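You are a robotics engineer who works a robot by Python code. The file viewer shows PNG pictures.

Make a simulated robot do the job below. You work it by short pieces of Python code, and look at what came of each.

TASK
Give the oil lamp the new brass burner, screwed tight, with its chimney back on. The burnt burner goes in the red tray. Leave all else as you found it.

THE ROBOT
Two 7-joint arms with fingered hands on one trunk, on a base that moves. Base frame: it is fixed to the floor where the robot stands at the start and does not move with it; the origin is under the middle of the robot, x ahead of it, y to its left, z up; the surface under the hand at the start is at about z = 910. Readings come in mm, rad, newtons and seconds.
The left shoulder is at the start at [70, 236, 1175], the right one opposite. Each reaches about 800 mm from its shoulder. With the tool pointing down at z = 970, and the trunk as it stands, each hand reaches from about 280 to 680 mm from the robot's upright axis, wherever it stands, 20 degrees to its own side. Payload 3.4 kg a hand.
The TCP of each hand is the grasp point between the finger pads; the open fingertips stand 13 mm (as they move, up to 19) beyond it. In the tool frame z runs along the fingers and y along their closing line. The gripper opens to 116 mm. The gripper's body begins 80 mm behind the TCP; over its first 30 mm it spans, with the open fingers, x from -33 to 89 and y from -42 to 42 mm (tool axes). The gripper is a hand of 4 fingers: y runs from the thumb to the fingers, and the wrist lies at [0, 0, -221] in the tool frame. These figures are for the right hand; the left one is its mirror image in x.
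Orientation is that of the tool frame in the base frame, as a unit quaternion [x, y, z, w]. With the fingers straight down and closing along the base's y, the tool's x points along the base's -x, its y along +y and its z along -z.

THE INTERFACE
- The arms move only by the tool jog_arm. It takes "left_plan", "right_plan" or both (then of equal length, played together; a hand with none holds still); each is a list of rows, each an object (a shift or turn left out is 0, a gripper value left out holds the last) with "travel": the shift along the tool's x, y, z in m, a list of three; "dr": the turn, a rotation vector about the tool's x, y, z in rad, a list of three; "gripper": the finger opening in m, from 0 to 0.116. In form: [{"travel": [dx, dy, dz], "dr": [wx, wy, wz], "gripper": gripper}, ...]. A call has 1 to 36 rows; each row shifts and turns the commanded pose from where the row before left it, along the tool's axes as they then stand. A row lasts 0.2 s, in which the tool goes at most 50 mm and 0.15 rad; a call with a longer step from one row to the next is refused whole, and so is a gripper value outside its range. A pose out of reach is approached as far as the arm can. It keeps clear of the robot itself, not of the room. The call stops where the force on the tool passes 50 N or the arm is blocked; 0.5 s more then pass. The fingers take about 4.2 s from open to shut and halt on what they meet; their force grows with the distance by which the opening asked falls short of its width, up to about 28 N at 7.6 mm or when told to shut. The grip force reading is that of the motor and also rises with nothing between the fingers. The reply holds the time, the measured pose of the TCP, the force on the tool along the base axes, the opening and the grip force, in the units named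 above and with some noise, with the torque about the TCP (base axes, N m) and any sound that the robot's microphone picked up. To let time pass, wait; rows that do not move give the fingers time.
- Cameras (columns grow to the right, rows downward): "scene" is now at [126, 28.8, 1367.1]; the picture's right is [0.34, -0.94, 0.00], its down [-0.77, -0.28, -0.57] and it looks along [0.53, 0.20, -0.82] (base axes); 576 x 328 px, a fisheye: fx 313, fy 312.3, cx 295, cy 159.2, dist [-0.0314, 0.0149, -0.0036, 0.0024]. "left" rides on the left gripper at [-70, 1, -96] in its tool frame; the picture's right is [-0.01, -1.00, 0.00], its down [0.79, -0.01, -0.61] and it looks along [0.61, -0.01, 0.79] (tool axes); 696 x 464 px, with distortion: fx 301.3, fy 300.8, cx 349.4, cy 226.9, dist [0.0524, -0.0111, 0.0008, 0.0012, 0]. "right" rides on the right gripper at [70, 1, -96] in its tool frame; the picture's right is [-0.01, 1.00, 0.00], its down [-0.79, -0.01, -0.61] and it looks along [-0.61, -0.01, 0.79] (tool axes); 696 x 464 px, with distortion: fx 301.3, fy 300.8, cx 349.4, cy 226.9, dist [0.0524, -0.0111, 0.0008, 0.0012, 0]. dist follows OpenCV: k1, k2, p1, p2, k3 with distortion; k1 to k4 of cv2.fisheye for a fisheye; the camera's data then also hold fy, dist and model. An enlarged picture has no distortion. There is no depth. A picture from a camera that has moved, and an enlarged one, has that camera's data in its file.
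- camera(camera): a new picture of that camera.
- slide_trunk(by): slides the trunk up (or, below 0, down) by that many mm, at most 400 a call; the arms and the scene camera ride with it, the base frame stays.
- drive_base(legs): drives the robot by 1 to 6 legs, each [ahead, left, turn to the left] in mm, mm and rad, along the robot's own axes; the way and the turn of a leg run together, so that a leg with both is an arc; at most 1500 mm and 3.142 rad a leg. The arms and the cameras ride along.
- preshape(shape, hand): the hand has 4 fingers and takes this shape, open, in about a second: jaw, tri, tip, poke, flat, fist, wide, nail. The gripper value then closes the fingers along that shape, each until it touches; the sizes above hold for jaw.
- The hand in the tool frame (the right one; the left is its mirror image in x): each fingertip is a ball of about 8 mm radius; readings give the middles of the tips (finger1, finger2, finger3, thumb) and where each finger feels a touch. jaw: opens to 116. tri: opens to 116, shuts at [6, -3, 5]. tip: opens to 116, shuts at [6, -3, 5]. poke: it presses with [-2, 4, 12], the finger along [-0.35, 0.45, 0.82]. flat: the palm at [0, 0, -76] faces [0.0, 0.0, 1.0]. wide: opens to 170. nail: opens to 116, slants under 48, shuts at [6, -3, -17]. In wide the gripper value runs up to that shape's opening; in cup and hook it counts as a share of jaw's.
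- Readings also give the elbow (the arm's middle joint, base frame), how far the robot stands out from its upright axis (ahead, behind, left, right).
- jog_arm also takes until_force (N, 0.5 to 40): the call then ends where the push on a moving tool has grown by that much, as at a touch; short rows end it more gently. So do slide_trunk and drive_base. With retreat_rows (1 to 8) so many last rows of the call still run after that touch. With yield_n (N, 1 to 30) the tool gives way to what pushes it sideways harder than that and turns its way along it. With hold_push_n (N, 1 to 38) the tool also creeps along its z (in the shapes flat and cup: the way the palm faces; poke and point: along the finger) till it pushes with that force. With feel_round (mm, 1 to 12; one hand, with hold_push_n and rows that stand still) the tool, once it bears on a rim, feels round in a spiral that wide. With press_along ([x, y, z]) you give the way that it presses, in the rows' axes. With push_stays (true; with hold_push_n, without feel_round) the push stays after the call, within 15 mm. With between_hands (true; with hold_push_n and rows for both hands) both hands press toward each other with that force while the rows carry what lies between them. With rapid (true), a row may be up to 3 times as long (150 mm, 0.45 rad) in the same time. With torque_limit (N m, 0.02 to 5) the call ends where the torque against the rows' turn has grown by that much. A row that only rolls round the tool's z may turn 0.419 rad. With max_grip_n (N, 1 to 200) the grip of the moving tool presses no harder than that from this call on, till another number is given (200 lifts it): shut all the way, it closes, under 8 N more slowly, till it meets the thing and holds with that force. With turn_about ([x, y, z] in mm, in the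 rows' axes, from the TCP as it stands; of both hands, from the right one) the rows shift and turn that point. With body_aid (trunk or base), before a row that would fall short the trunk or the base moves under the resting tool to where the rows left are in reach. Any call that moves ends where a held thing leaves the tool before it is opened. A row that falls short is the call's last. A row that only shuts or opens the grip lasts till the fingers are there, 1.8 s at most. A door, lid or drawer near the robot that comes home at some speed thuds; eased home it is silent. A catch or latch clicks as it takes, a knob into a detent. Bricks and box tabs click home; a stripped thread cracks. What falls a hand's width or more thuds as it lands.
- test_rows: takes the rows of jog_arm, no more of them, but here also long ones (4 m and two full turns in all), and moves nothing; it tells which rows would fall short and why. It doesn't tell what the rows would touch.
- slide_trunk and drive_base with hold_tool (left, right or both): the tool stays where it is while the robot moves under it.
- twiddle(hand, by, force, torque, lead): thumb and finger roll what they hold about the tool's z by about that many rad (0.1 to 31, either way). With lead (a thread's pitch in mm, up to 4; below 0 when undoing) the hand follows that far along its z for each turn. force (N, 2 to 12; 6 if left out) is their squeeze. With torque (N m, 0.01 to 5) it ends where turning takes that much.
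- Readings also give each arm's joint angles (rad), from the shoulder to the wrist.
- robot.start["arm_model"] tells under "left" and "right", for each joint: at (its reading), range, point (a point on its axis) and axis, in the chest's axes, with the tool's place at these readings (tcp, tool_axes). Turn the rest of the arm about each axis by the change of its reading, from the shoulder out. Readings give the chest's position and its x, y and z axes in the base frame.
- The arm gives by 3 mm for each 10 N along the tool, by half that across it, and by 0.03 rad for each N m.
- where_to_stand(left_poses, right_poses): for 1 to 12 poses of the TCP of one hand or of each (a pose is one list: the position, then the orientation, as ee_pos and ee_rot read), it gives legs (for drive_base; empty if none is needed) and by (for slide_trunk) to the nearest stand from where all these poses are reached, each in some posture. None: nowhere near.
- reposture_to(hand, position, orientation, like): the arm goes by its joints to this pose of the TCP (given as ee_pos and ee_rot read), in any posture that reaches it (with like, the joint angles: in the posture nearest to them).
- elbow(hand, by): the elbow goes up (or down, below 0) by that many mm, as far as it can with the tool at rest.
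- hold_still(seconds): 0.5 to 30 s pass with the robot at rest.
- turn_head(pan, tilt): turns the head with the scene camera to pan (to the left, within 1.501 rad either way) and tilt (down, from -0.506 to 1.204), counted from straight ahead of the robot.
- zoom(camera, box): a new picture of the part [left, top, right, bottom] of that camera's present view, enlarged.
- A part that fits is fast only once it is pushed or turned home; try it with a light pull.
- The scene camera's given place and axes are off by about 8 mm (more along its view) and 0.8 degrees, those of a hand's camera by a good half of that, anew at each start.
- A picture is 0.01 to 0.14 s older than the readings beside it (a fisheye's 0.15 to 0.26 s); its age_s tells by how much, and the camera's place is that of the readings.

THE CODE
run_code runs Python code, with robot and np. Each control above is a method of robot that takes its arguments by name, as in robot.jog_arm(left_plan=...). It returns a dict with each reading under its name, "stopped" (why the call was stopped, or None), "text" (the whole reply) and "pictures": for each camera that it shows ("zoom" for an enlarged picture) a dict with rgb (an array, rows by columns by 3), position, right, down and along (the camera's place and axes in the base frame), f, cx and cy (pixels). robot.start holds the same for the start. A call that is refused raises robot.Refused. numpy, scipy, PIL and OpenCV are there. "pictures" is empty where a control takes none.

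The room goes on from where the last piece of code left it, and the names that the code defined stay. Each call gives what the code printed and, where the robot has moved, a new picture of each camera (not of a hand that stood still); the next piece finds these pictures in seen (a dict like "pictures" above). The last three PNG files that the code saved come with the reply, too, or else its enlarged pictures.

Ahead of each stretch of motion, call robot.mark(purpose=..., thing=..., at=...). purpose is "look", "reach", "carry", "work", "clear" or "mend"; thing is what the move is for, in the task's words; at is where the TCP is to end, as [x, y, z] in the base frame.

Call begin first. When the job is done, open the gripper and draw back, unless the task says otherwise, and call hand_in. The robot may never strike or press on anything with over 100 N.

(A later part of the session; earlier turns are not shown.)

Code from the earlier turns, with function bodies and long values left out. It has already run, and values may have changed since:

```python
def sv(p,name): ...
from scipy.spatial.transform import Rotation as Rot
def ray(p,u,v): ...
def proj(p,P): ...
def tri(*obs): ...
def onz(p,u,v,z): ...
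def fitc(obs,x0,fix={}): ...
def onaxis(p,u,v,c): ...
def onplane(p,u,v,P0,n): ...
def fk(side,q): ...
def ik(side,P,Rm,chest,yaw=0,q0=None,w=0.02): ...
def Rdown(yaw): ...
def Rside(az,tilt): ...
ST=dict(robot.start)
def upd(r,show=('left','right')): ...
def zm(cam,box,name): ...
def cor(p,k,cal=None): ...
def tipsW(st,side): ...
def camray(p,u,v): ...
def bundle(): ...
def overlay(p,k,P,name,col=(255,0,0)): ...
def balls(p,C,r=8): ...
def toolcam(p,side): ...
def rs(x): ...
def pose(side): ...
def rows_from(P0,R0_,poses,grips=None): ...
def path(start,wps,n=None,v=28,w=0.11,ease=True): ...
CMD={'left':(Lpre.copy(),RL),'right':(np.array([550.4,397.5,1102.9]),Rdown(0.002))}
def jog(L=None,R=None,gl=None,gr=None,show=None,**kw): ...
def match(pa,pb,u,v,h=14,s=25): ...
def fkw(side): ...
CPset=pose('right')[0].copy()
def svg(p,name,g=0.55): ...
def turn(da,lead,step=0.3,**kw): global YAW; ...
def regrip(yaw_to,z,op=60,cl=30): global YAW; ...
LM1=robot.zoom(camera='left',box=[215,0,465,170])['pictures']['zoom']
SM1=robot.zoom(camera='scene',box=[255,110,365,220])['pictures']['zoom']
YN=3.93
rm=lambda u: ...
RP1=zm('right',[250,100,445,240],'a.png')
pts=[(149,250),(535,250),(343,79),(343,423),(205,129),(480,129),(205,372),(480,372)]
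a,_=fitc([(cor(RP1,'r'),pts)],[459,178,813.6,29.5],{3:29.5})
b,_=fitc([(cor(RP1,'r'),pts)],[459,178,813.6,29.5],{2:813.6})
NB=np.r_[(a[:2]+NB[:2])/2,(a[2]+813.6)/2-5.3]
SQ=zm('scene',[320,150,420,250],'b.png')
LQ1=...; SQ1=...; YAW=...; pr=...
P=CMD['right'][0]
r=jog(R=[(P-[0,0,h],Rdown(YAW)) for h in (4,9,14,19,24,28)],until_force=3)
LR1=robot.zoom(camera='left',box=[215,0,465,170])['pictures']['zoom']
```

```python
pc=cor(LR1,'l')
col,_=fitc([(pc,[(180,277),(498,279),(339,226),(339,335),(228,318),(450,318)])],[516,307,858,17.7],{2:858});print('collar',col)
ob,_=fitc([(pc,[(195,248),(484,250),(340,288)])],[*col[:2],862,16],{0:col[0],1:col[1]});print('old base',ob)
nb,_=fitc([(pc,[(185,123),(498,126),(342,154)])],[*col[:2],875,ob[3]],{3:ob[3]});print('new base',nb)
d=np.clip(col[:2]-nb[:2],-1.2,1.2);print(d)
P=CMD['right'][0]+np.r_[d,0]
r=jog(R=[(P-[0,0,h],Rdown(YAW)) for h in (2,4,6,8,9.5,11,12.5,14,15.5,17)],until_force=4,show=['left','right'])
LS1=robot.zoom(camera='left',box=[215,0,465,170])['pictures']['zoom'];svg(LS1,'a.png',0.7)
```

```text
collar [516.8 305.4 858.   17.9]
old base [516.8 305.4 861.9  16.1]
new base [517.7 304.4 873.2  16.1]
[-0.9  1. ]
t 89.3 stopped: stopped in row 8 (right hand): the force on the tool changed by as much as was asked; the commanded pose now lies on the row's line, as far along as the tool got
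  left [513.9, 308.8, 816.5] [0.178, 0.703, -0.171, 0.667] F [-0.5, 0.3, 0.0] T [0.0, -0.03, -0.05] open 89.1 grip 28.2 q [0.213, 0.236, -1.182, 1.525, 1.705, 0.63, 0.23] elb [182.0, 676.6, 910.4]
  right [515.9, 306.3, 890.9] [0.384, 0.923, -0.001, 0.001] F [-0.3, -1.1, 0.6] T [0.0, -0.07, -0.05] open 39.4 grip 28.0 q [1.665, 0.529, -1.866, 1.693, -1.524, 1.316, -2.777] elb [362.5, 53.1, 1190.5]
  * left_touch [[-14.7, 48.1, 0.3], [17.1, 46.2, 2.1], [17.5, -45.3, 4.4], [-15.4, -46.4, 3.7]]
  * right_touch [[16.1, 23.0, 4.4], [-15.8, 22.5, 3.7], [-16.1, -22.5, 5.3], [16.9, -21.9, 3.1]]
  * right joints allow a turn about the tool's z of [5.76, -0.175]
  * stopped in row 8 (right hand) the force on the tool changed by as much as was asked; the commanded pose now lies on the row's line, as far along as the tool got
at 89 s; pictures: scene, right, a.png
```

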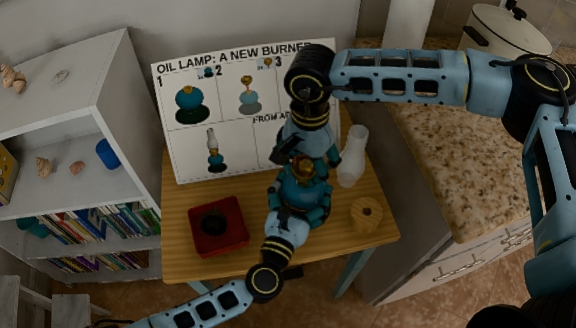

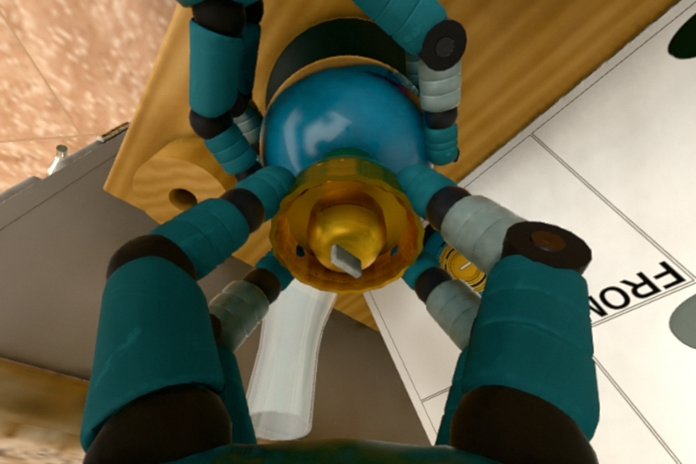

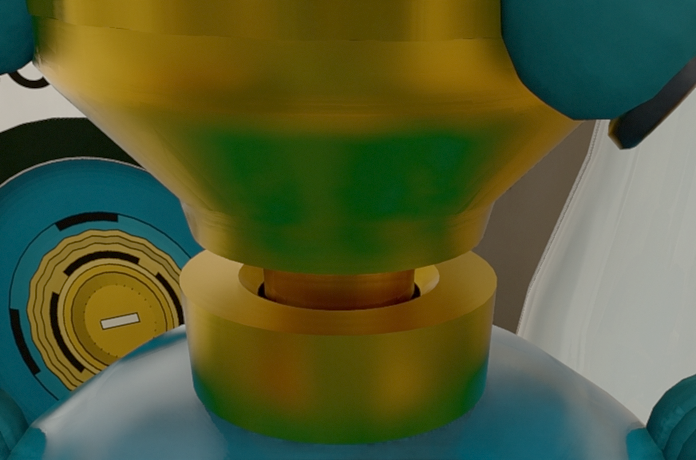

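```python
robot.mark(purpose='work',thing='new brass burner',at=[516,307,885])
def curyaw(near):
    R=pose('right')[1];return float(np.unwrap([near,np.arctan2(-R[1,0],-R[0,0])])[1])
P=CMD['right'][0];A=[0.1,0.25,0.45,0.7,1.0,1.3,1.6,1.9,2.2]
r=jog(R=[(P-[0,0,a*2/2/np.pi],Rdown(YAW-a)) for a in A],hold_push_n=5,torque_limit=0.35,show=['left','right'])
YAW=YAW-A[-1] if r['stopped'] is None else curyaw(YAW-1);print(YAW)
LS2=robot.zoom(camera='left',box=[215,0,465,170])['pictures']['zoom'];svg(LS2,'a.png',0.7)
```

```text
t 91.8 stopped: None
  left [513.9, 308.8, 816.4] [0.178, 0.703, -0.172, 0.667] F [0.9, 0.1, -0.3] T [0.02, -0.02, -0.02] open 89.1 grip 27.8 q [0.213, 0.236, -1.182, 1.525, 1.705, 0.632, 0.23] elb [182.0, 676.6, 910.4]
  right [516.6, 307.0, 890.0] [0.997, 0.082, 0.001, -0.001] F [3.0, 0.0, 3.9] T [-0.16, 0.08, 0.03] open 39.4 grip 27.6 q [1.648, 0.536, -1.847, 1.689, -1.536, 1.325, -0.592] elb [365.4, 52.0, 1184.2]
  * left_touch [[-14.5, 48.0, -0.4], [16.9, 45.5, 2.0], [17.4, -46.4, 3.2], [-15.7, -47.0, 3.9]]
  * right_touch [[16.0, 23.6, 3.9], [-16.0, 22.4, 3.8], [-16.3, -23.5, 4.6], [16.8, -21.9, 3.6]]
  * right joints allow a turn about the tool's z of [3.84, -2.269]
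3.3
at 92 s; pictures: scene, right, a.png
```

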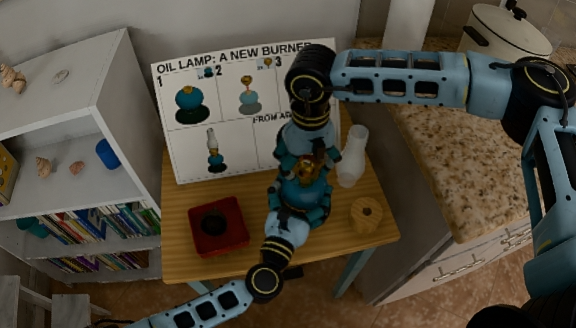

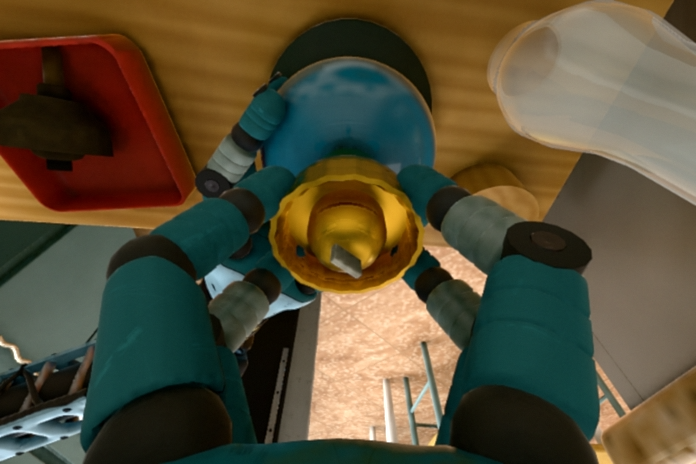

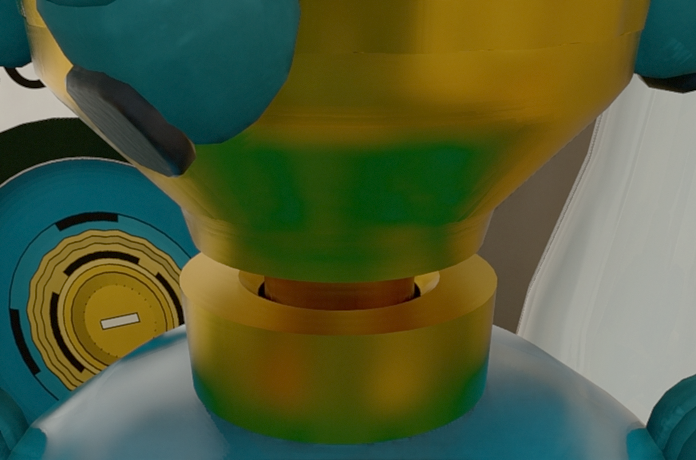

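```python
r=turn(-3.55,2.0,step=0.33,hold_push_n=4,torque_limit=0.35)
p=robot.zoom(camera='left',box=[215,0,465,170])['pictures']['zoom'];svg(p,'a.png',0.7)
if r['stopped'] is None:
    # the aim lies about 1 mm under the tool because of the push; take that back as the fingers open
    P=CMD['right'][0];CMD['right']=(np.array([P[0],P[1],888.0]),Rdown(YAW))
    r=regrip(5.5,888.6)
    if r['stopped'] is None and len(r.get('right_touch',[]))==4:
        r=turn(-5.75,2.0,step=0.34,hold_push_n=3,torque_limit=0.35)
        p=robot.zoom(camera='left',box=[215,0,465,170])['pictures']['zoom'];svg(p,'b.png',0.7)
print(YAW)
```

```text
t 94.6 stopped: None
  left [513.9, 308.8, 816.5] [0.178, 0.703, -0.171, 0.667] F [0.1, 2.2, -1.5] T [0.02, -0.04, -0.02] open 89.1 grip 27.6 q [0.213, 0.236, -1.182, 1.524, 1.705, 0.63, 0.232] elb [182.0, 676.6, 910.4]
  right [514.9, 305.9, 888.5] [0.124, 0.992, 0.002, 0.001] F [-1.3, -2.7, 4.3] T [-0.02, -0.07, 0.04] open 39.5 grip 27.9 q [1.613, 0.539, -1.81, 1.689, -1.564, 1.349, 2.964] elb [363.8, 49.6, 1177.3]
  * left_touch [[-14.8, 48.2, -0.3], [16.8, 46.1, 2.0], [16.4, -45.5, 4.5], [-15.6, -47.0, 3.8]]
  * right_touch [[15.5, 22.3, 4.2], [-15.9, 22.4, 4.4], [-16.0, -22.7, 4.6], [16.3, -23.0, 4.2]]
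  * right joints allow a turn about the tool's z of [0.0, -5.934]
t 100.9 stopped: None
  right [515.4, 307.4, 887.3] [0.38, 0.925, 0.002, 0.0] F [-0.6, -1.4, 0.7] T [0.03, -0.14, 0.03] open 40.4 grip 27.7 q [1.59, 0.546, -1.787, 1.693, -1.583, 1.358, -2.786] elb [366.3, 47.3, 1172.9]
  * left_touch [[-14.5, 47.7, 0.2], [16.4, 46.1, 1.8], [17.0, -46.1, 4.5], [-15.5, -47.3, 3.9]]
  * right_touch [[15.3, 23.4, 4.9], [-15.7, 23.8, 5.2], [-16.2, -23.6, 5.7], [16.7, -22.2, 3.9]]
  * right joints allow a turn about the tool's z of [5.76, -0.175]
t 105.0 stopped: None
  left [513.9, 308.7, 816.5] [0.179, 0.702, -0.172, 0.667] F [0.6, 1.8, -0.2] T [0.02, 0.0, -0.02] open 89.1 grip 27.9 q [0.213, 0.234, -1.182, 1.522, 1.702, 0.63, 0.236] elb [179.3, 672.1, 911.5]
  right [515.4, 306.4, 885.1] [0.126, 0.992, 0.003, 0.0] F [-0.5, -2.6, 2.3] T [0.01, -0.06, 0.03] open 40.7 grip 28.3 q [1.44, 0.562, -1.611, 1.688, -1.693, 1.468, 2.958] elb [357.3, 46.4, 1144.6]
  * left_touch [[-15.3, 47.6, -0.5], [16.2, 45.8, 2.1], [16.8, -45.8, 4.1], [-15.6, -46.4, 4.5]]
  * right_touch [[16.3, 23.3, 5.0], [-15.9, 23.4, 5.2], [-16.4, -23.0, 5.5], [16.1, -22.7, 4.3]]
  * right joints allow a turn about the tool's z of [0.0, -5.934]
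-0.25
at 105 s; pictures: scene, right, a.png, b.png
```

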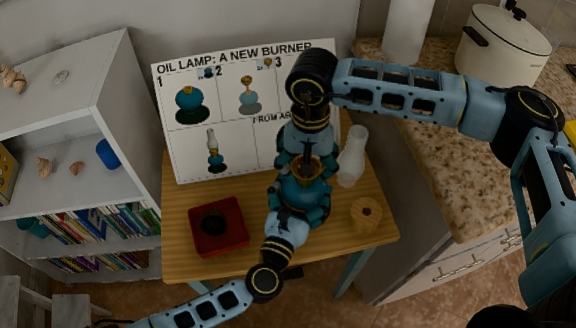

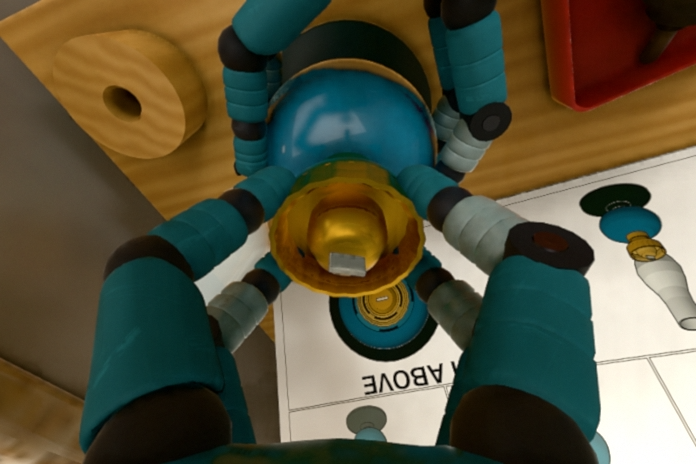

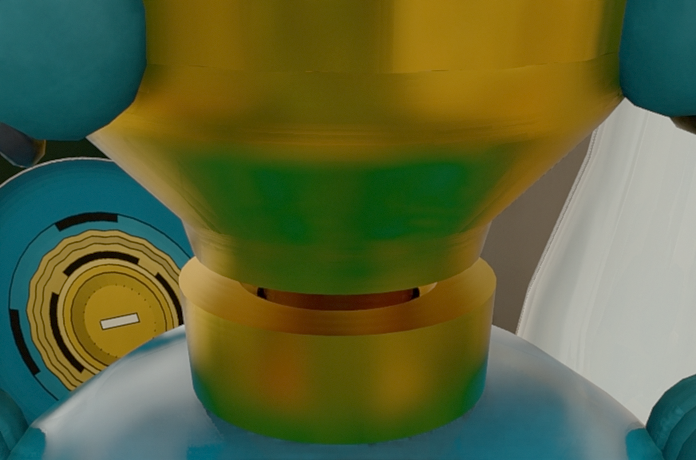

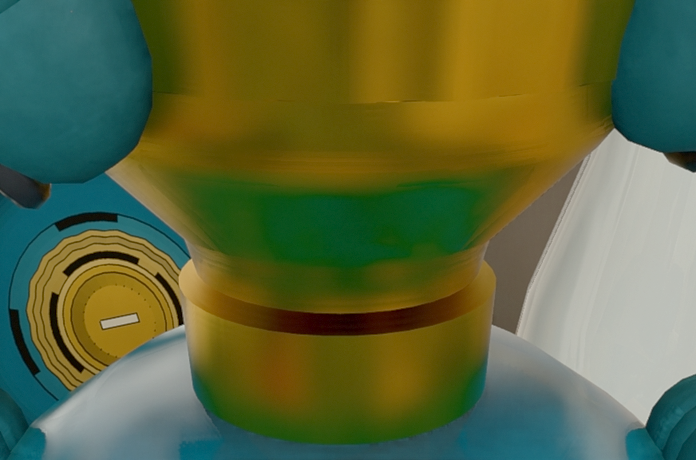

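```python
P=CMD['right'][0];CMD['right']=(np.array([P[0],P[1],885.0]),Rdown(YAW))
r=regrip(5.2,886.0)
if r['stopped'] is None and len(r.get('right_touch',[]))==4:
    RS0=robot.zoom(camera='right',box=[240,140,450,300])['pictures']['zoom'];sv(RS0,'b.png')
    P=CMD['right'][0];A=np.cumsum([0.3]*8+[0.2]+[0.1]*24)
    r=jog(R=[(P-[0,0,a*2/2/np.pi],Rdown(YAW-a)) for a in A],torque_limit=0.2,show=['left','right'])
    YAW=curyaw(YAW-3.5);print(YAW,5.2-YAW)
    p=robot.zoom(camera='left',box=[215,0,465,170])['pictures']['zoom'];svg(p,'a.png',0.7)
    RS1=zm('right',[240,140,450,300],'c.png')
```

```text
t 110.8 stopped: None
  right [516.5, 308.1, 885.0] [0.514, 0.858, 0.0, 0.0] F [1.1, 1.5, -0.1] T [-0.06, -0.02, -0.05] open 40.2 grip 28.7 q [1.527, 0.552, -1.716, 1.688, -1.63, 1.407, -2.487] elb [365.4, 47.1, 1161.2]
  * left_touch [[-15.2, 48.0, 0.1], [15.9, 45.6, 2.7], [17.1, -45.6, 3.8], [-15.8, -47.2, 4.3]]
  * right_touch [[14.5, 24.8, 4.1], [-15.5, 23.9, 5.4], [-16.5, -23.0, 5.0], [16.7, -22.2, 4.1]]
  * right joints allow a turn about the tool's z of [5.411, -0.524]
t 116.2 stopped: stopped in row 25 (right hand): the torque grew by the amount asked; the commanded pose is now the measured one
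  left [513.9, 308.7, 816.5] [0.179, 0.703, -0.172, 0.667] F [0.5, 1.8, -0.4] T [-0.01, -0.02, -0.02] open 89.1 grip 28.2 q [0.213, 0.236, -1.182, 1.522, 1.702, 0.63, 0.234] elb [179.3, 672.1, 911.5]
  right [515.6, 305.8, 883.1] [-0.552, 0.834, -0.002, 0.0] F [-0.3, -2.1, -0.3] T [0.01, 0.02, -0.28] open 40.1 grip 27.8 q [1.461, 0.56, -1.641, 1.689, -1.686, 1.456, 1.543] elb [362.2, 44.4, 1143.8]
  * left_touch [[-14.2, 47.5, -0.8], [16.8, 45.5, 1.1], [18.0, -45.6, 3.9], [-15.4, -47.7, 3.6]]
  * right_touch [[15.0, 23.9, 3.9], [-15.6, 24.3, 5.2], [-16.5, -24.2, 4.2], [15.7, -22.6, 3.7]]
  * right joints allow a turn about the tool's z of [1.396, -4.538]
  * stopped in row 25 (right hand) the torque grew by the amount asked; the commanded pose is now the measured one
1.1693459765961585 4.030654023403842
at 116 s; pictures: scene, right, b.png, a.png, c.png
```

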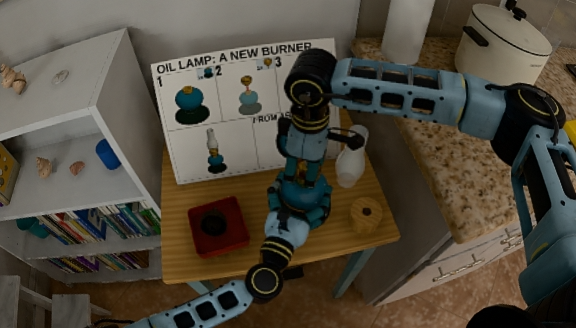

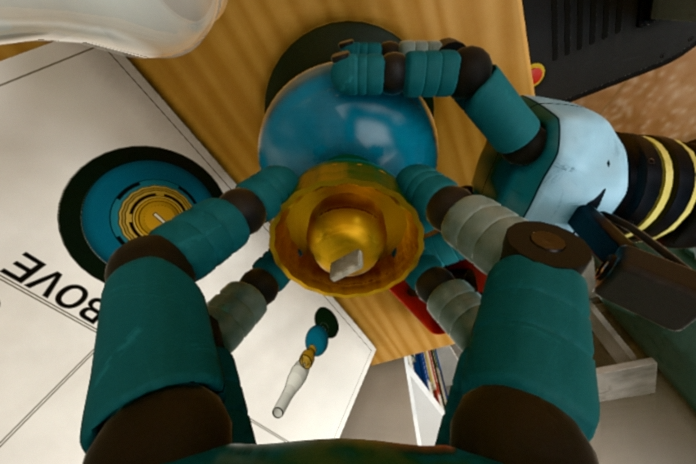

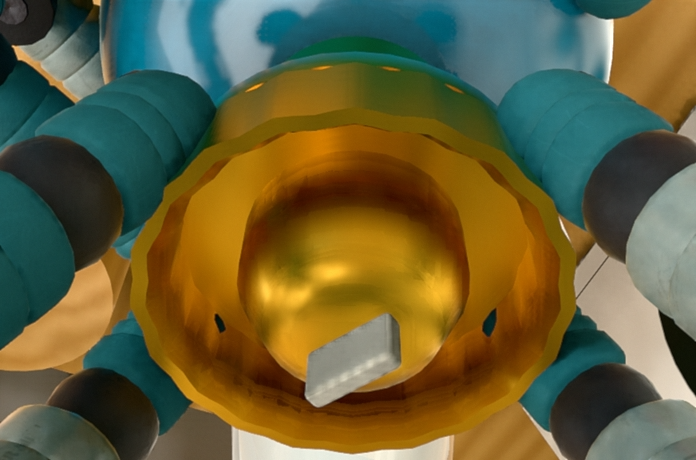

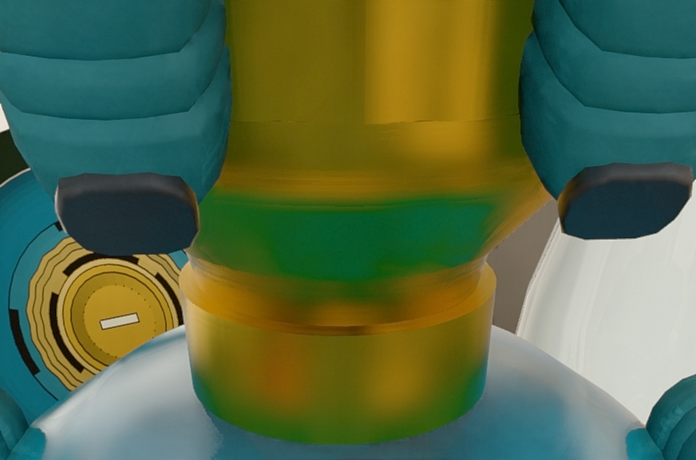

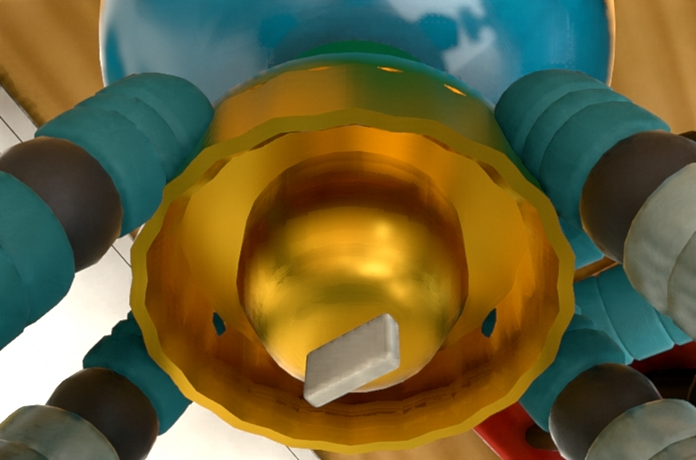

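```python
def tighten(da):
    global YAW
    r=robot.jog_arm(right_plan=[{'dr':[0,0,da/2]},{'dr':[0,0,da/2]}])
    ST.update({k:v for k,v in r.items() if k!='pictures'})
    P,R=CMD['right'];CMD['right']=(P,R@Rot.from_rotvec([0,0,da]).as_matrix());YAW-=da
    print('cmd',round(YAW,3),'meas',round(curyaw(YAW),3),'Tr',r['right_torque'],'Tl',r['left_torque'],'F',r['right_ft_force'],r['stopped'],[ (k,r[k]) for k in r if 'sound' in k or 'hear' in k])
    return r
for i in range(4):
    r=tighten(0.05)
    if r['right_torque'][2]>0.6 or r['stopped']: break
print(r['text'][-400:])
RS2=zm('right',[240,140,450,300],'c.png')
p=robot.zoom(camera='left',box=[215,0,465,170])['pictures']['zoom'];svg(p,'a.png',0.7)
```

```text
cmd 1.119 meas 1.141 Tr [-0.02, -0.08, 0.33] Tl [0.01, -0.03, -0.08] F [1.3, -3.1, -0.4] None []
cmd 1.069 meas 1.094 Tr [-0.04, -0.08, 0.31] Tl [0.07, 0.0, -0.02] F [0.0, -3.2, -0.4] None []
cmd 1.019 meas 1.044 Tr [-0.01, -0.04, 0.38] Tl [0.06, -0.01, -0.05] F [-0.6, 0.5, 0.0] None []
cmd 0.969 meas 0.994 Tr [-0.01, -0.04, 0.33] Tl [0.04, -0.03, -0.02] F [-0.1, 1.2, 0.7] None []
693, 1.459, 1.719]
right_elbow: [359.1, 47.3, 1140.9]
right joints allow a turn about the tool's z of: [1.222, -4.712]
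trunk travel left (down, up): [-680.0, 260.0]
robot x, y, heading: [47.8, 401.7, 0.003]
stands out: [538.0, 263.0, 343.0, 421.0]
chest position: [47.5, 401.7, 1173.7]
chest axes: [[1.0, 0.0013, -0.0025], [-0.0013, 1.0, 0.0003], [0.0025, -0.0003, 1.0]]
head pan, tilt: [-0.15, 0.92]
at 120 s; pictures: scene, right, c.png, a.png
```

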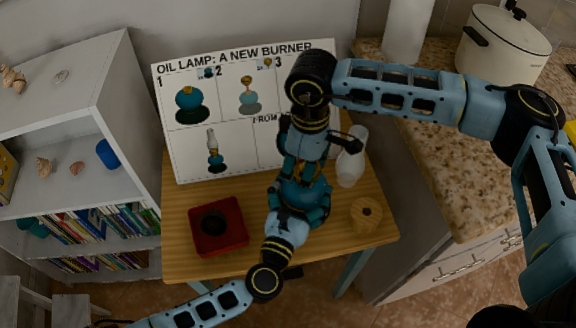

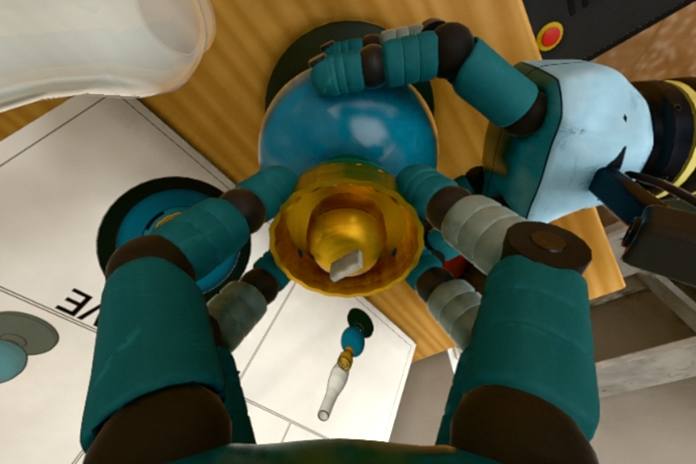

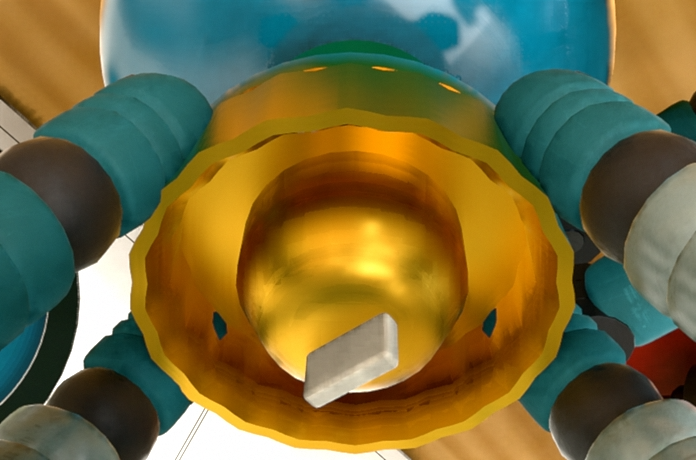

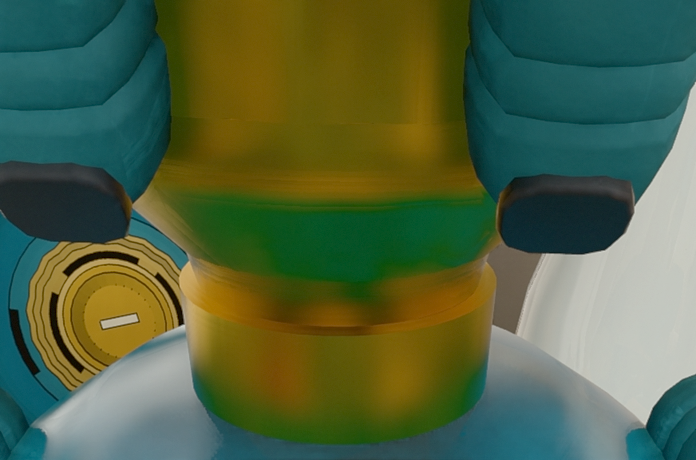

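```python
for i in range(7):
    r=tighten(0.04)
    if r['right_torque'][2]>0.55 or r['stopped']: break
print([l for l in r['text'].split('\n') if l.split(':')[0] not in robot.start])
RS3=zm('right',[240,140,450,300],'c.png')
p=robot.zoom(camera='left',box=[215,0,465,170])['pictures']['zoom'];svg(p,'a.png',0.7)
```

```text
cmd 0.929 meas 0.963 Tr [-0.04, -0.03, 0.59] Tl [0.05, -0.02, -0.03] F [0.3, 1.6, 0.9] None []
['left_touch: [[-15.2, 47.6, 0.4], [16.7, 45.5, 1.8], [17.4, -46.2, 4.0], [-15.3, -47.3, 4.0]]', 'right_touch: [[16.1, 23.1, 4.0], [-17.4, 23.7, 5.3], [-17.2, -24.8, 4.2], [15.6, -22.0, 3.6]]', "right joints allow a turn about the tool's z of: [1.222, -4.712]"]
at 121 s; pictures: scene, c.png, a.png
```

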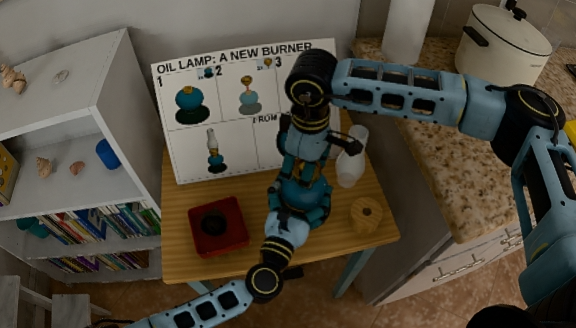

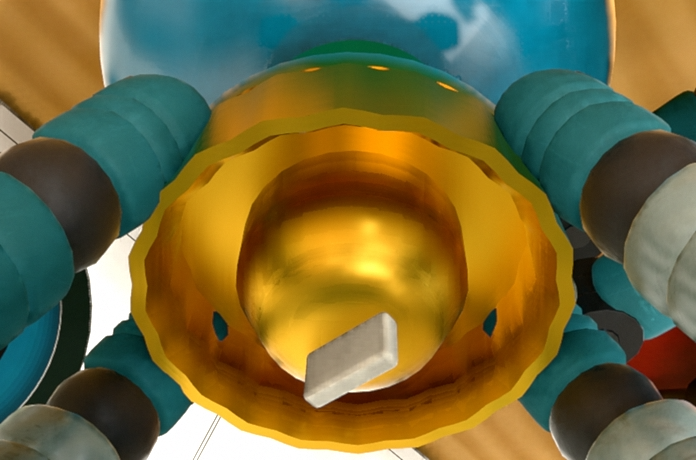

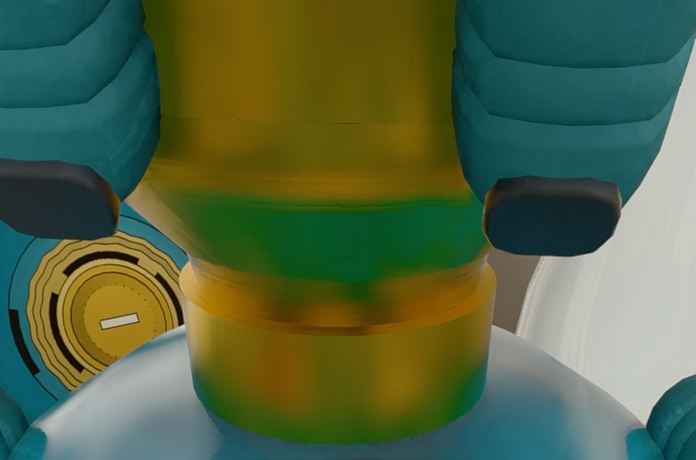

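```python
r=tighten(0.012)
print([l for l in r['text'].split('\n') if l.split(':')[0] not in robot.start])
```

```text
cmd 0.917 meas 0.953 Tr [0.01, -0.04, 0.75] Tl [0.02, -0.06, -0.04] F [-0.2, -0.3, 0.9] None []
['left_touch: [[-15.4, 48.3, 0.1], [17.4, 46.0, 2.1], [17.1, -46.2, 3.2], [-16.5, -47.2, 4.6]]', 'right_touch: [[16.1, 23.1, 4.5], [-16.7, 23.8, 5.1], [-17.6, -23.6, 4.5], [16.6, -22.2, 3.6]]', "right joints allow a turn about the tool's z of: [1.222, -4.712]"]
at 123 s; pictures: scene
```

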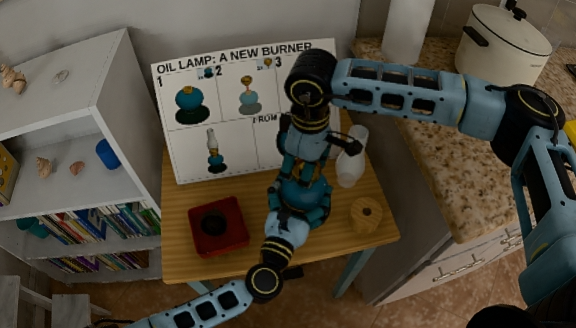

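```python
robot.mark(purpose='clear',thing='new brass burner',at=[516,307,935])
r=jog(R=[CMD['right']],gr=60)
AX=pose('right')[0].copy();RT1=zm('right',[240,140,450,300],'c.png')
CMD['right']=pose('right');YAW=curyaw(YAW)
robot.mark(purpose='reach',thing='chimney',at=[570,192.3,888.5])
pr=path(CMD['right'],[(AX+[0,0,40],Rdown(YAW)),([524,285,944],Rdown(0.7)),([560,212,950],Rdown(0.15)),([570,192.3,940],Rdown(0))],n=14)
r=jog(R=pr,gr=[60]*6+[54]*8)
RU1=zm('right',[270,140,420,240],'a.png')
SU1=zm('scene',[260,105,385,230],'b.png');svg(SU1,'b.png',0.7)
```

```text
t 124.2 stopped: None
  right [515.4, 305.9, 883.5] [-0.449, 0.894, -0.003, 0.001] F [-0.6, -0.3, -0.2] T [-0.01, 0.01, -0.01] open 60.1 grip 0.1 q [1.454, 0.56, -1.63, 1.691, -1.691, 1.463, 1.782] elb [359.1, 47.3, 1140.9]
  * left_mean force [0.38, 0.9, -0.03]
  * left_touch [[-14.9, 48.3, 0.1], [17.2, 46.7, 2.1], [17.5, -45.9, 4.1], [-16.0, -47.0, 4.1]]
  * right_mean force [-0.09, 0.1, -0.01]
  * right joints allow a turn about the tool's z of [1.222, -4.712]
t 127.6 stopped: None
  right [569.7, 191.8, 939.4] [0.002, 1.0, 0.004, 0.0] F [0.3, 0.0, -0.4] T [0.03, -0.02, 0.02] open 54.1 grip 0.1 q [1.518, 0.766, -1.532, 1.548, -1.604, 1.567, 2.356] elb [331.1, -5.2, 1163.5]
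  * left_touch [[-14.6, 48.5, 0.4], [17.3, 46.5, 2.1], [18.2, -45.6, 4.7], [-15.6, -47.0, 4.0]]
  * right joints allow a turn about the tool's z of [0.524, -5.236]
at 128 s; pictures: scene, right, c.png, a.png, b.png
```

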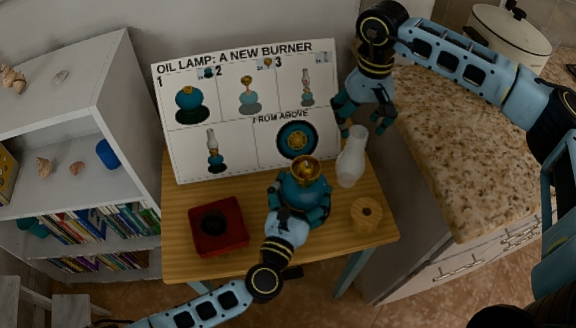

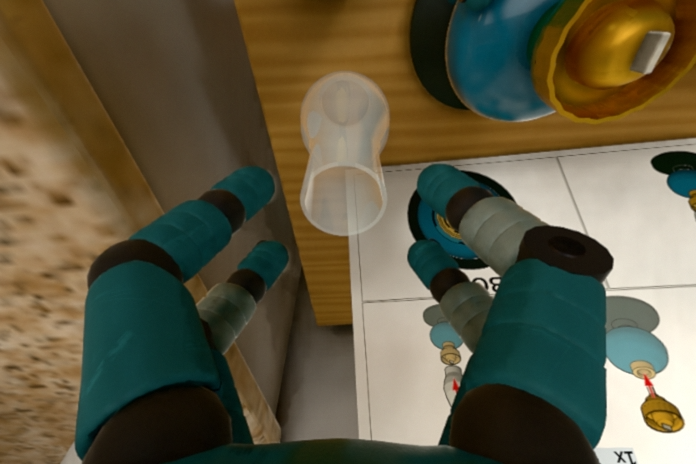

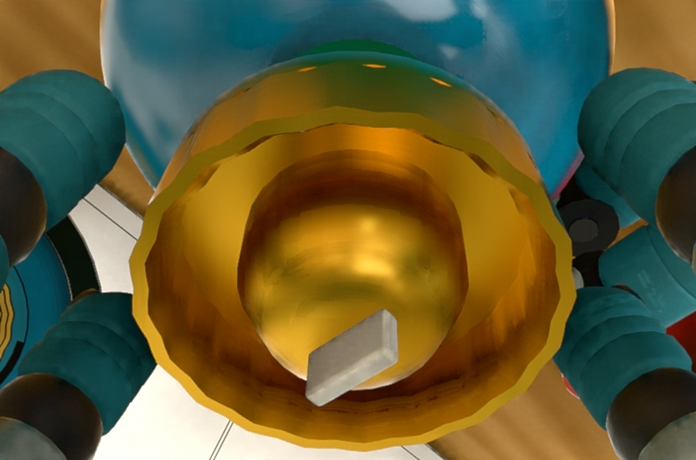

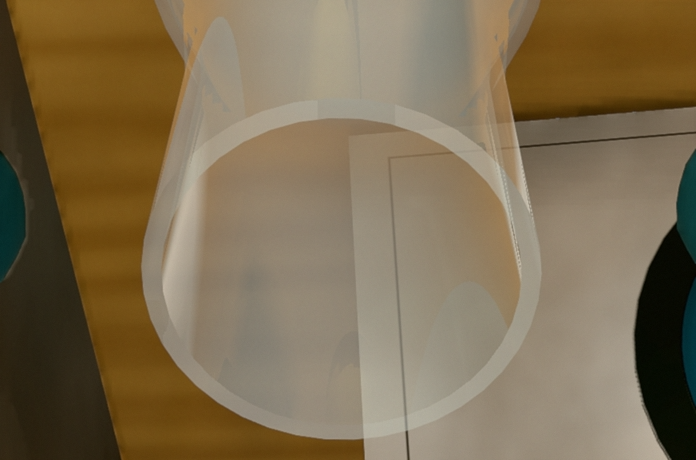

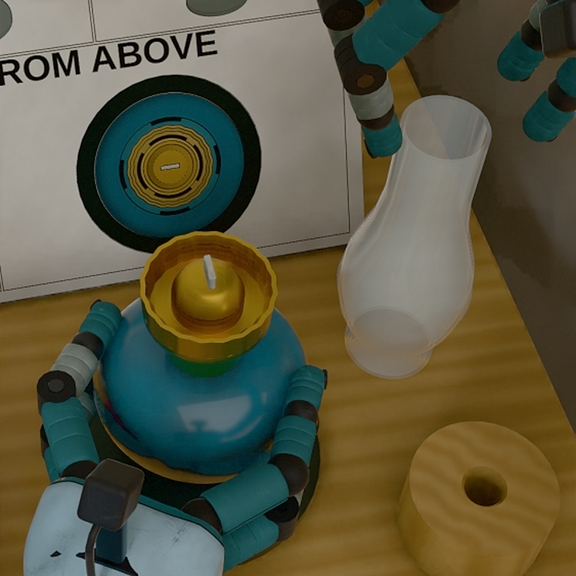

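```python
a,_=fitc([(cor(RU1,'r'),[(141,270),(542,270),(342,99),(342,439)])],[570,192,913,20.35],{3:20.35});print(a)
assert np.hypot(a[0]-570,a[1]-192)<4
CMD['right']=pose('right')
G=np.r_[(a[:2]+CPset[:2])/2,888.7]
pr=path(CMD['right'],[(G,Rdown(0))],n=6)
r=jog(R=pr+[pr[-1]],gr=[54,54,54,48,48,48,15],max_grip_n=12)
if 22<r['right_opening']<32 and len(r.get('right_touch',[]))==4:
    robot.mark(purpose='carry',thing='chimney',at=[515,307,1028])
    pr=path(CMD['right'],[(G+[0,0,60],Rdown(0)),([569,194,1030],Rdown(0)),([550,235,1078],Rdown(0)),([515,307,1072],Rdown(0))],v=24)
    r=jog(R=pr)
    SV1=zm('scene',[270,125,345,200],'a.png');svg(SV1,'a.png',0.7)
    RV1=zm('right',[270,60,420,160],'b.png')
```

```text
[571.2 191.  913.5  20.4]
t 130.7 stopped: None
  right [570.7, 190.9, 887.9] [-0.002, 1.0, -0.002, 0.0] F [0.0, 0.4, -0.7] T [0.01, 0.0, 0.0] open 20.9 grip 7.6 q [1.463, 0.749, -1.606, 1.524, -1.651, 1.459, 2.347] elb [337.5, -1.0, 1148.1]
  * left_touch [[-15.0, 47.3, -0.5], [16.4, 45.6, 1.9], [17.0, -46.3, 4.0], [-15.2, -46.6, 3.7]]
  * right_touch [[14.7, 12.4, 4.1], [-14.7, 14.6, 4.6], [-14.3, -14.1, 3.6], [15.3, -12.8, 4.3]]
  * right joints allow a turn about the tool's z of [0.698, -5.236]
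at 131 s; pictures: scene, right
```

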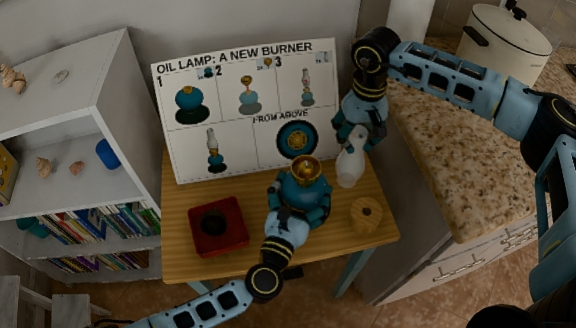

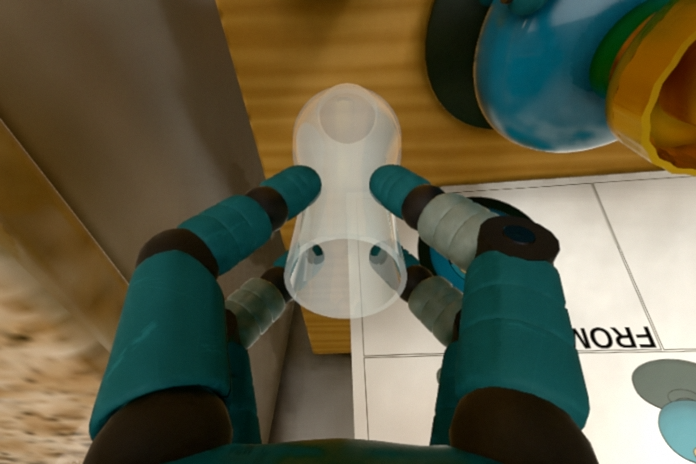

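```python
robot.mark(purpose='carry',thing='chimney',at=[515,307,1028])
pr=[CMD['right']]+path(CMD['right'],[(G+[0,0,60],Rdown(0)),([569,194,1030],Rdown(0)),([550,235,1078],Rdown(0)),([515,307,1072],Rdown(0))],v=24)
r=jog(R=pr,gr=0,max_grip_n=12)
SV1=zm('scene',[270,125,345,200],'a.png');svg(SV1,'a.png',0.7)
RV1=zm('right',[270,60,420,160],'b.png')
```

```text
t 134.5 stopped: None
  right [514.4, 307.8, 1072.4] [-0.002, 1.0, -0.002, 0.001] F [0.5, -0.9, -1.2] T [0.0, 0.0, 0.01] open 20.9 grip 12.3 q [1.812, 0.531, -1.499, 1.628, -1.354, 1.751, 2.69] elb [356.4, 56.0, 1236.5]
  * left_touch [[-15.2, 48.7, -0.1], [17.1, 45.7, 1.7], [16.9, -46.5, 4.1], [-16.7, -46.9, 3.5]]
  * right_touch [[15.1, 13.0, 4.4], [-14.5, 12.0, 4.0], [-15.5, -14.7, 3.5], [15.4, -13.7, 4.4]]
  * right joints allow a turn about the tool's z of [0.349, -5.585]
at 135 s; pictures: scene, right, a.png, b.png
```

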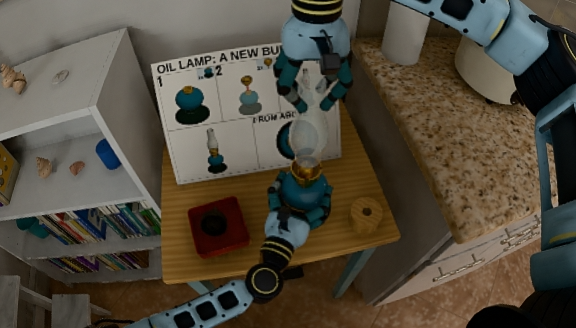

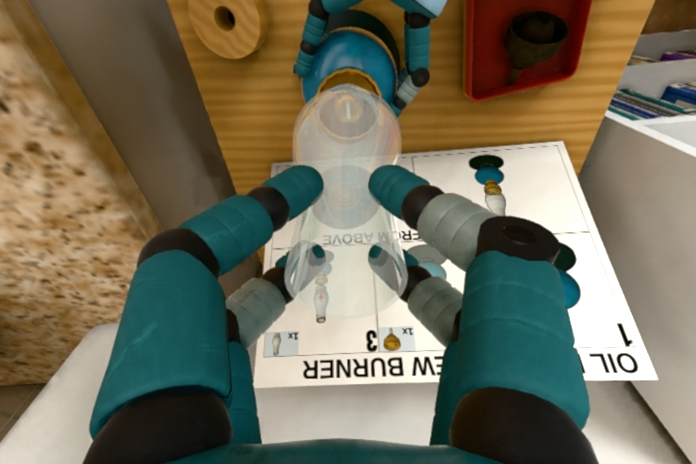

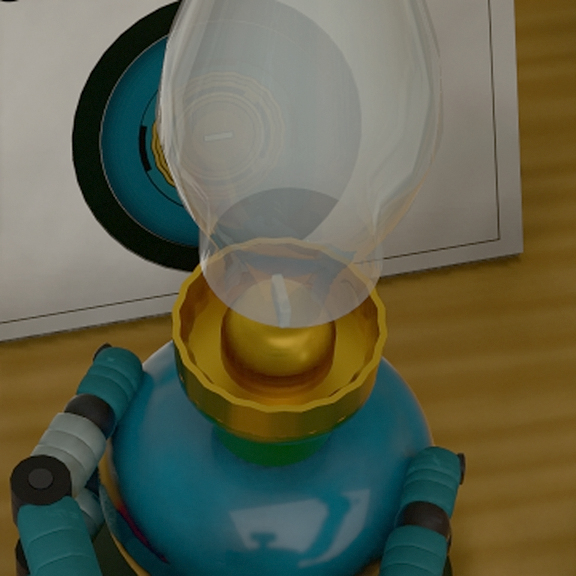

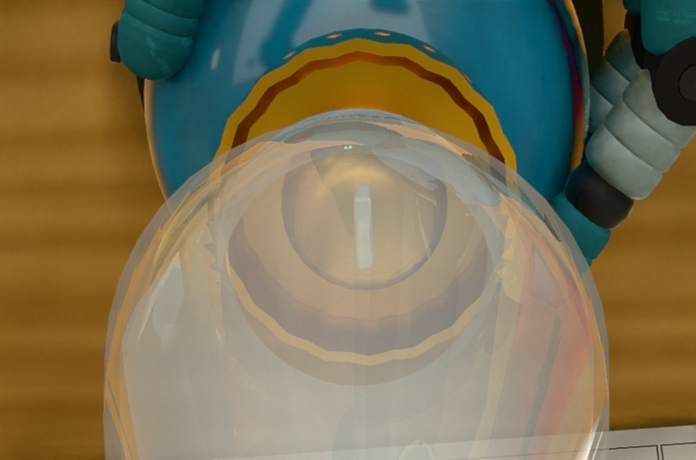

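```python
zf=ST['right_ee_pos'][2]-147.3
fs,_=fitc([(cor(SV1,'s'),[(199,255),(383,260),(293,327),(290,187)])],[514,307,zf,24],{2:zf})
gs,_=fitc([(cor(SV1,'s'),[(172,322),(386,326),(279,412),(279,237)])],[514,307,890.5,29.5],{2:890.5})
fr,_=fitc([(cor(RV1,'r'),[(213,262),(502,262),(358,385)])],[514,307,zf,24],{2:zf})
gr_,_=fitc([(cor(RV1,'r'),[(207,205),(520,205),(364,40),(362,365)])],[514,307,890.5,29.5],{2:890.5})
print(fs,gs,fr,gr_);d=((gs-fs)[:2]+(gr_-fr)[:2])/2;print(d)
assert np.linalg.norm(d)<5
P=CMD['right'][0]+np.r_[d,0]
r=jog(R=[(P-[0,0,h],Rdown(0)) for h in (4,9,14,19,24,28,31,34,36.5,39,41,43,45,47,49,51,53)],until_force=3,show=['left','right'])
SW1=zm('scene',[270,125,345,200],'a.png');svg(SW1,'a.png',0.7)
RW1=zm('right',[270,60,420,160],'b.png')
```

```text
[512.5 306.6 925.1  23.6] [516.  307.7 890.5  29.6] [512.4 306.5 925.1  24.7] [517.  307.2 890.5  29.6]
[4.05 0.9 ]
t 137.0 stopped: stopped in row 10 (right hand): the force on the tool changed by as much as was asked; the commanded pose now lies on the row's line, as far along as the tool got
  left [513.9, 308.8, 816.5] [0.179, 0.703, -0.172, 0.667] F [-0.2, 1.6, 0.6] T [0.02, -0.05, -0.04] open 89.1 grip 27.8 q [0.213, 0.234, -1.182, 1.522, 1.703, 0.63, 0.234] elb [183.8, 678.4, 911.2]
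  right [519.1, 307.5, 1040.6] [-0.002, 1.0, -0.002, 0.0] F [0.4, -0.2, 0.1] T [0.05, 0.0, -0.03] open 20.9 grip 11.6 q [1.759, 0.538, -1.531, 1.648, -1.403, 1.695, 2.69] elb [360.6, 54.9, 1218.3]
  * left_touch [[-14.7, 48.8, -0.1], [16.9, 46.5, 2.1], [17.6, -46.4, 3.8], [-15.6, -47.1, 3.8]]
  * right_touch [[15.0, 12.8, 3.7], [-14.6, 12.9, 3.5], [-15.1, -13.6, 3.4], [14.8, -13.3, 4.5]]
  * right joints allow a turn about the tool's z of [0.349, -5.585]
  * stopped in row 10 (right hand) the force on the tool changed by as much as was asked; the commanded pose now lies on the row's line, as far along as the tool got
at 137 s; pictures: scene, right, a.png, b.png
```

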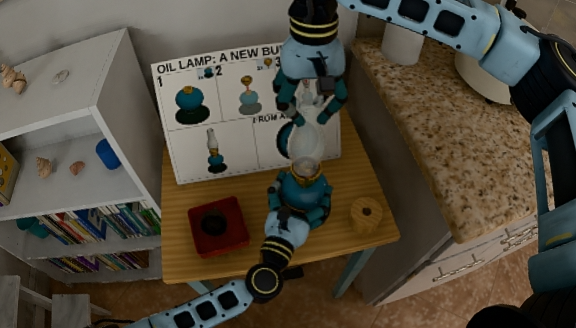

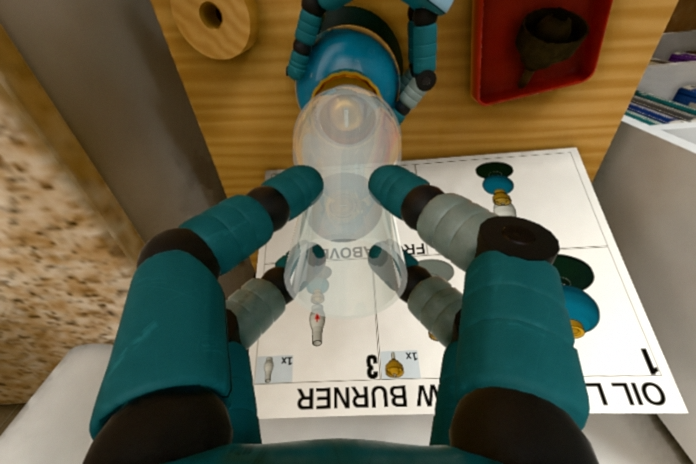

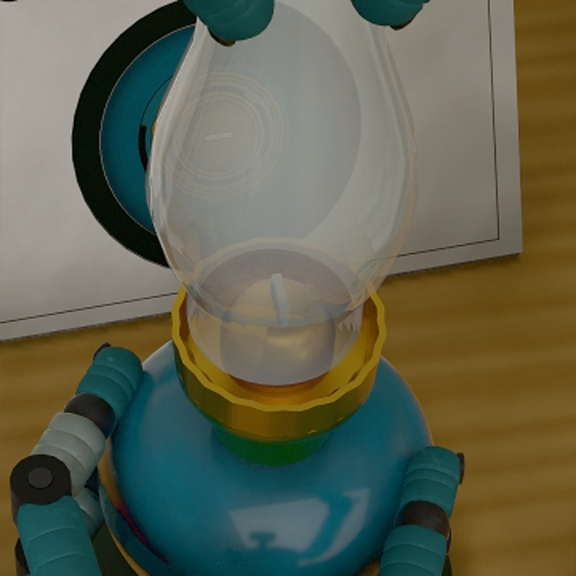

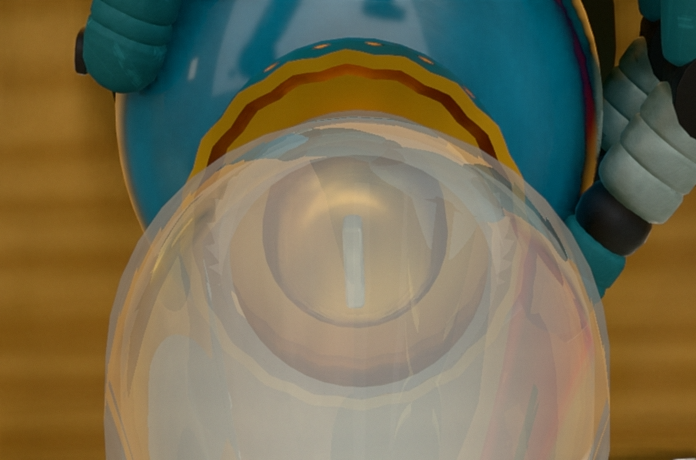

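```python
fs,_=fitc([(cor(SW1,'s'),[(187,315),(361,320),(275,386),(275,248)])],[514,307,891,24],{2:891})
gs,_=fitc([(cor(SW1,'s'),[(172,322),(386,326),(279,412),(279,237)])],[514,307,891,29.5],{2:891})
d=(gs-fs)[:2];print(fs,gs,d)
assert np.linalg.norm(d)<5
P=CMD['right'][0]+np.r_[d,0]
r=jog(R=[(P-[0,0,h],Rdown(0)) for h in (-0.8,0.5,2.5,4.5,6.5,8.5,10.5,12,13.5,15,16.5,18,19.5)],until_force=4,show=['left','right'])
SX1=zm('scene',[270,125,345,200],'a.png');svg(SX1,'a.png',0.7)
RX1=zm('right',[270,60,420,160],'b.png')
```

```text
[517.9 308.9 891.   23.7] [515.6 307.9 891.   29.5] [-2.3 -1. ]
t 140.0 stopped: stopped in row 12 (right hand): the force on the tool changed by as much as was asked; the commanded pose now lies on the row's line, as far along as the tool got
  left [513.9, 308.7, 816.5] [0.179, 0.703, -0.172, 0.667] F [0.4, 0.5, 0.4] T [0.01, 0.01, -0.06] open 89.1 grip 27.7 q [0.213, 0.236, -1.182, 1.522, 1.703, 0.63, 0.234] elb [183.8, 678.4, 911.2]
  right [516.2, 309.1, 1025.7] [0.002, 1.0, -0.001, 0.0] F [-0.6, 0.0, 0.1] T [0.02, 0.0, -0.01] open 20.8 grip 11.9 q [1.737, 0.552, -1.545, 1.672, -1.421, 1.67, 2.705] elb [357.3, 48.5, 1215.0]
  * left_touch [[-14.4, 48.3, 0.3], [16.8, 46.0, 2.2], [17.1, -45.9, 4.2], [-16.3, -47.7, 4.4]]
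  * right_touch [[15.3, 12.9, 3.7], [-14.9, 13.6, 4.4], [-14.1, -14.4, 4.3], [15.4, -13.2, 4.3]]
  * right joints allow a turn about the tool's z of [0.349, -5.585]
  * stopped in row 12 (right hand) the force on the tool changed by as much as was asked; the commanded pose now lies on the row's line, as far along as the tool got
at 140 s; pictures: scene, right, a.png, b.png
```

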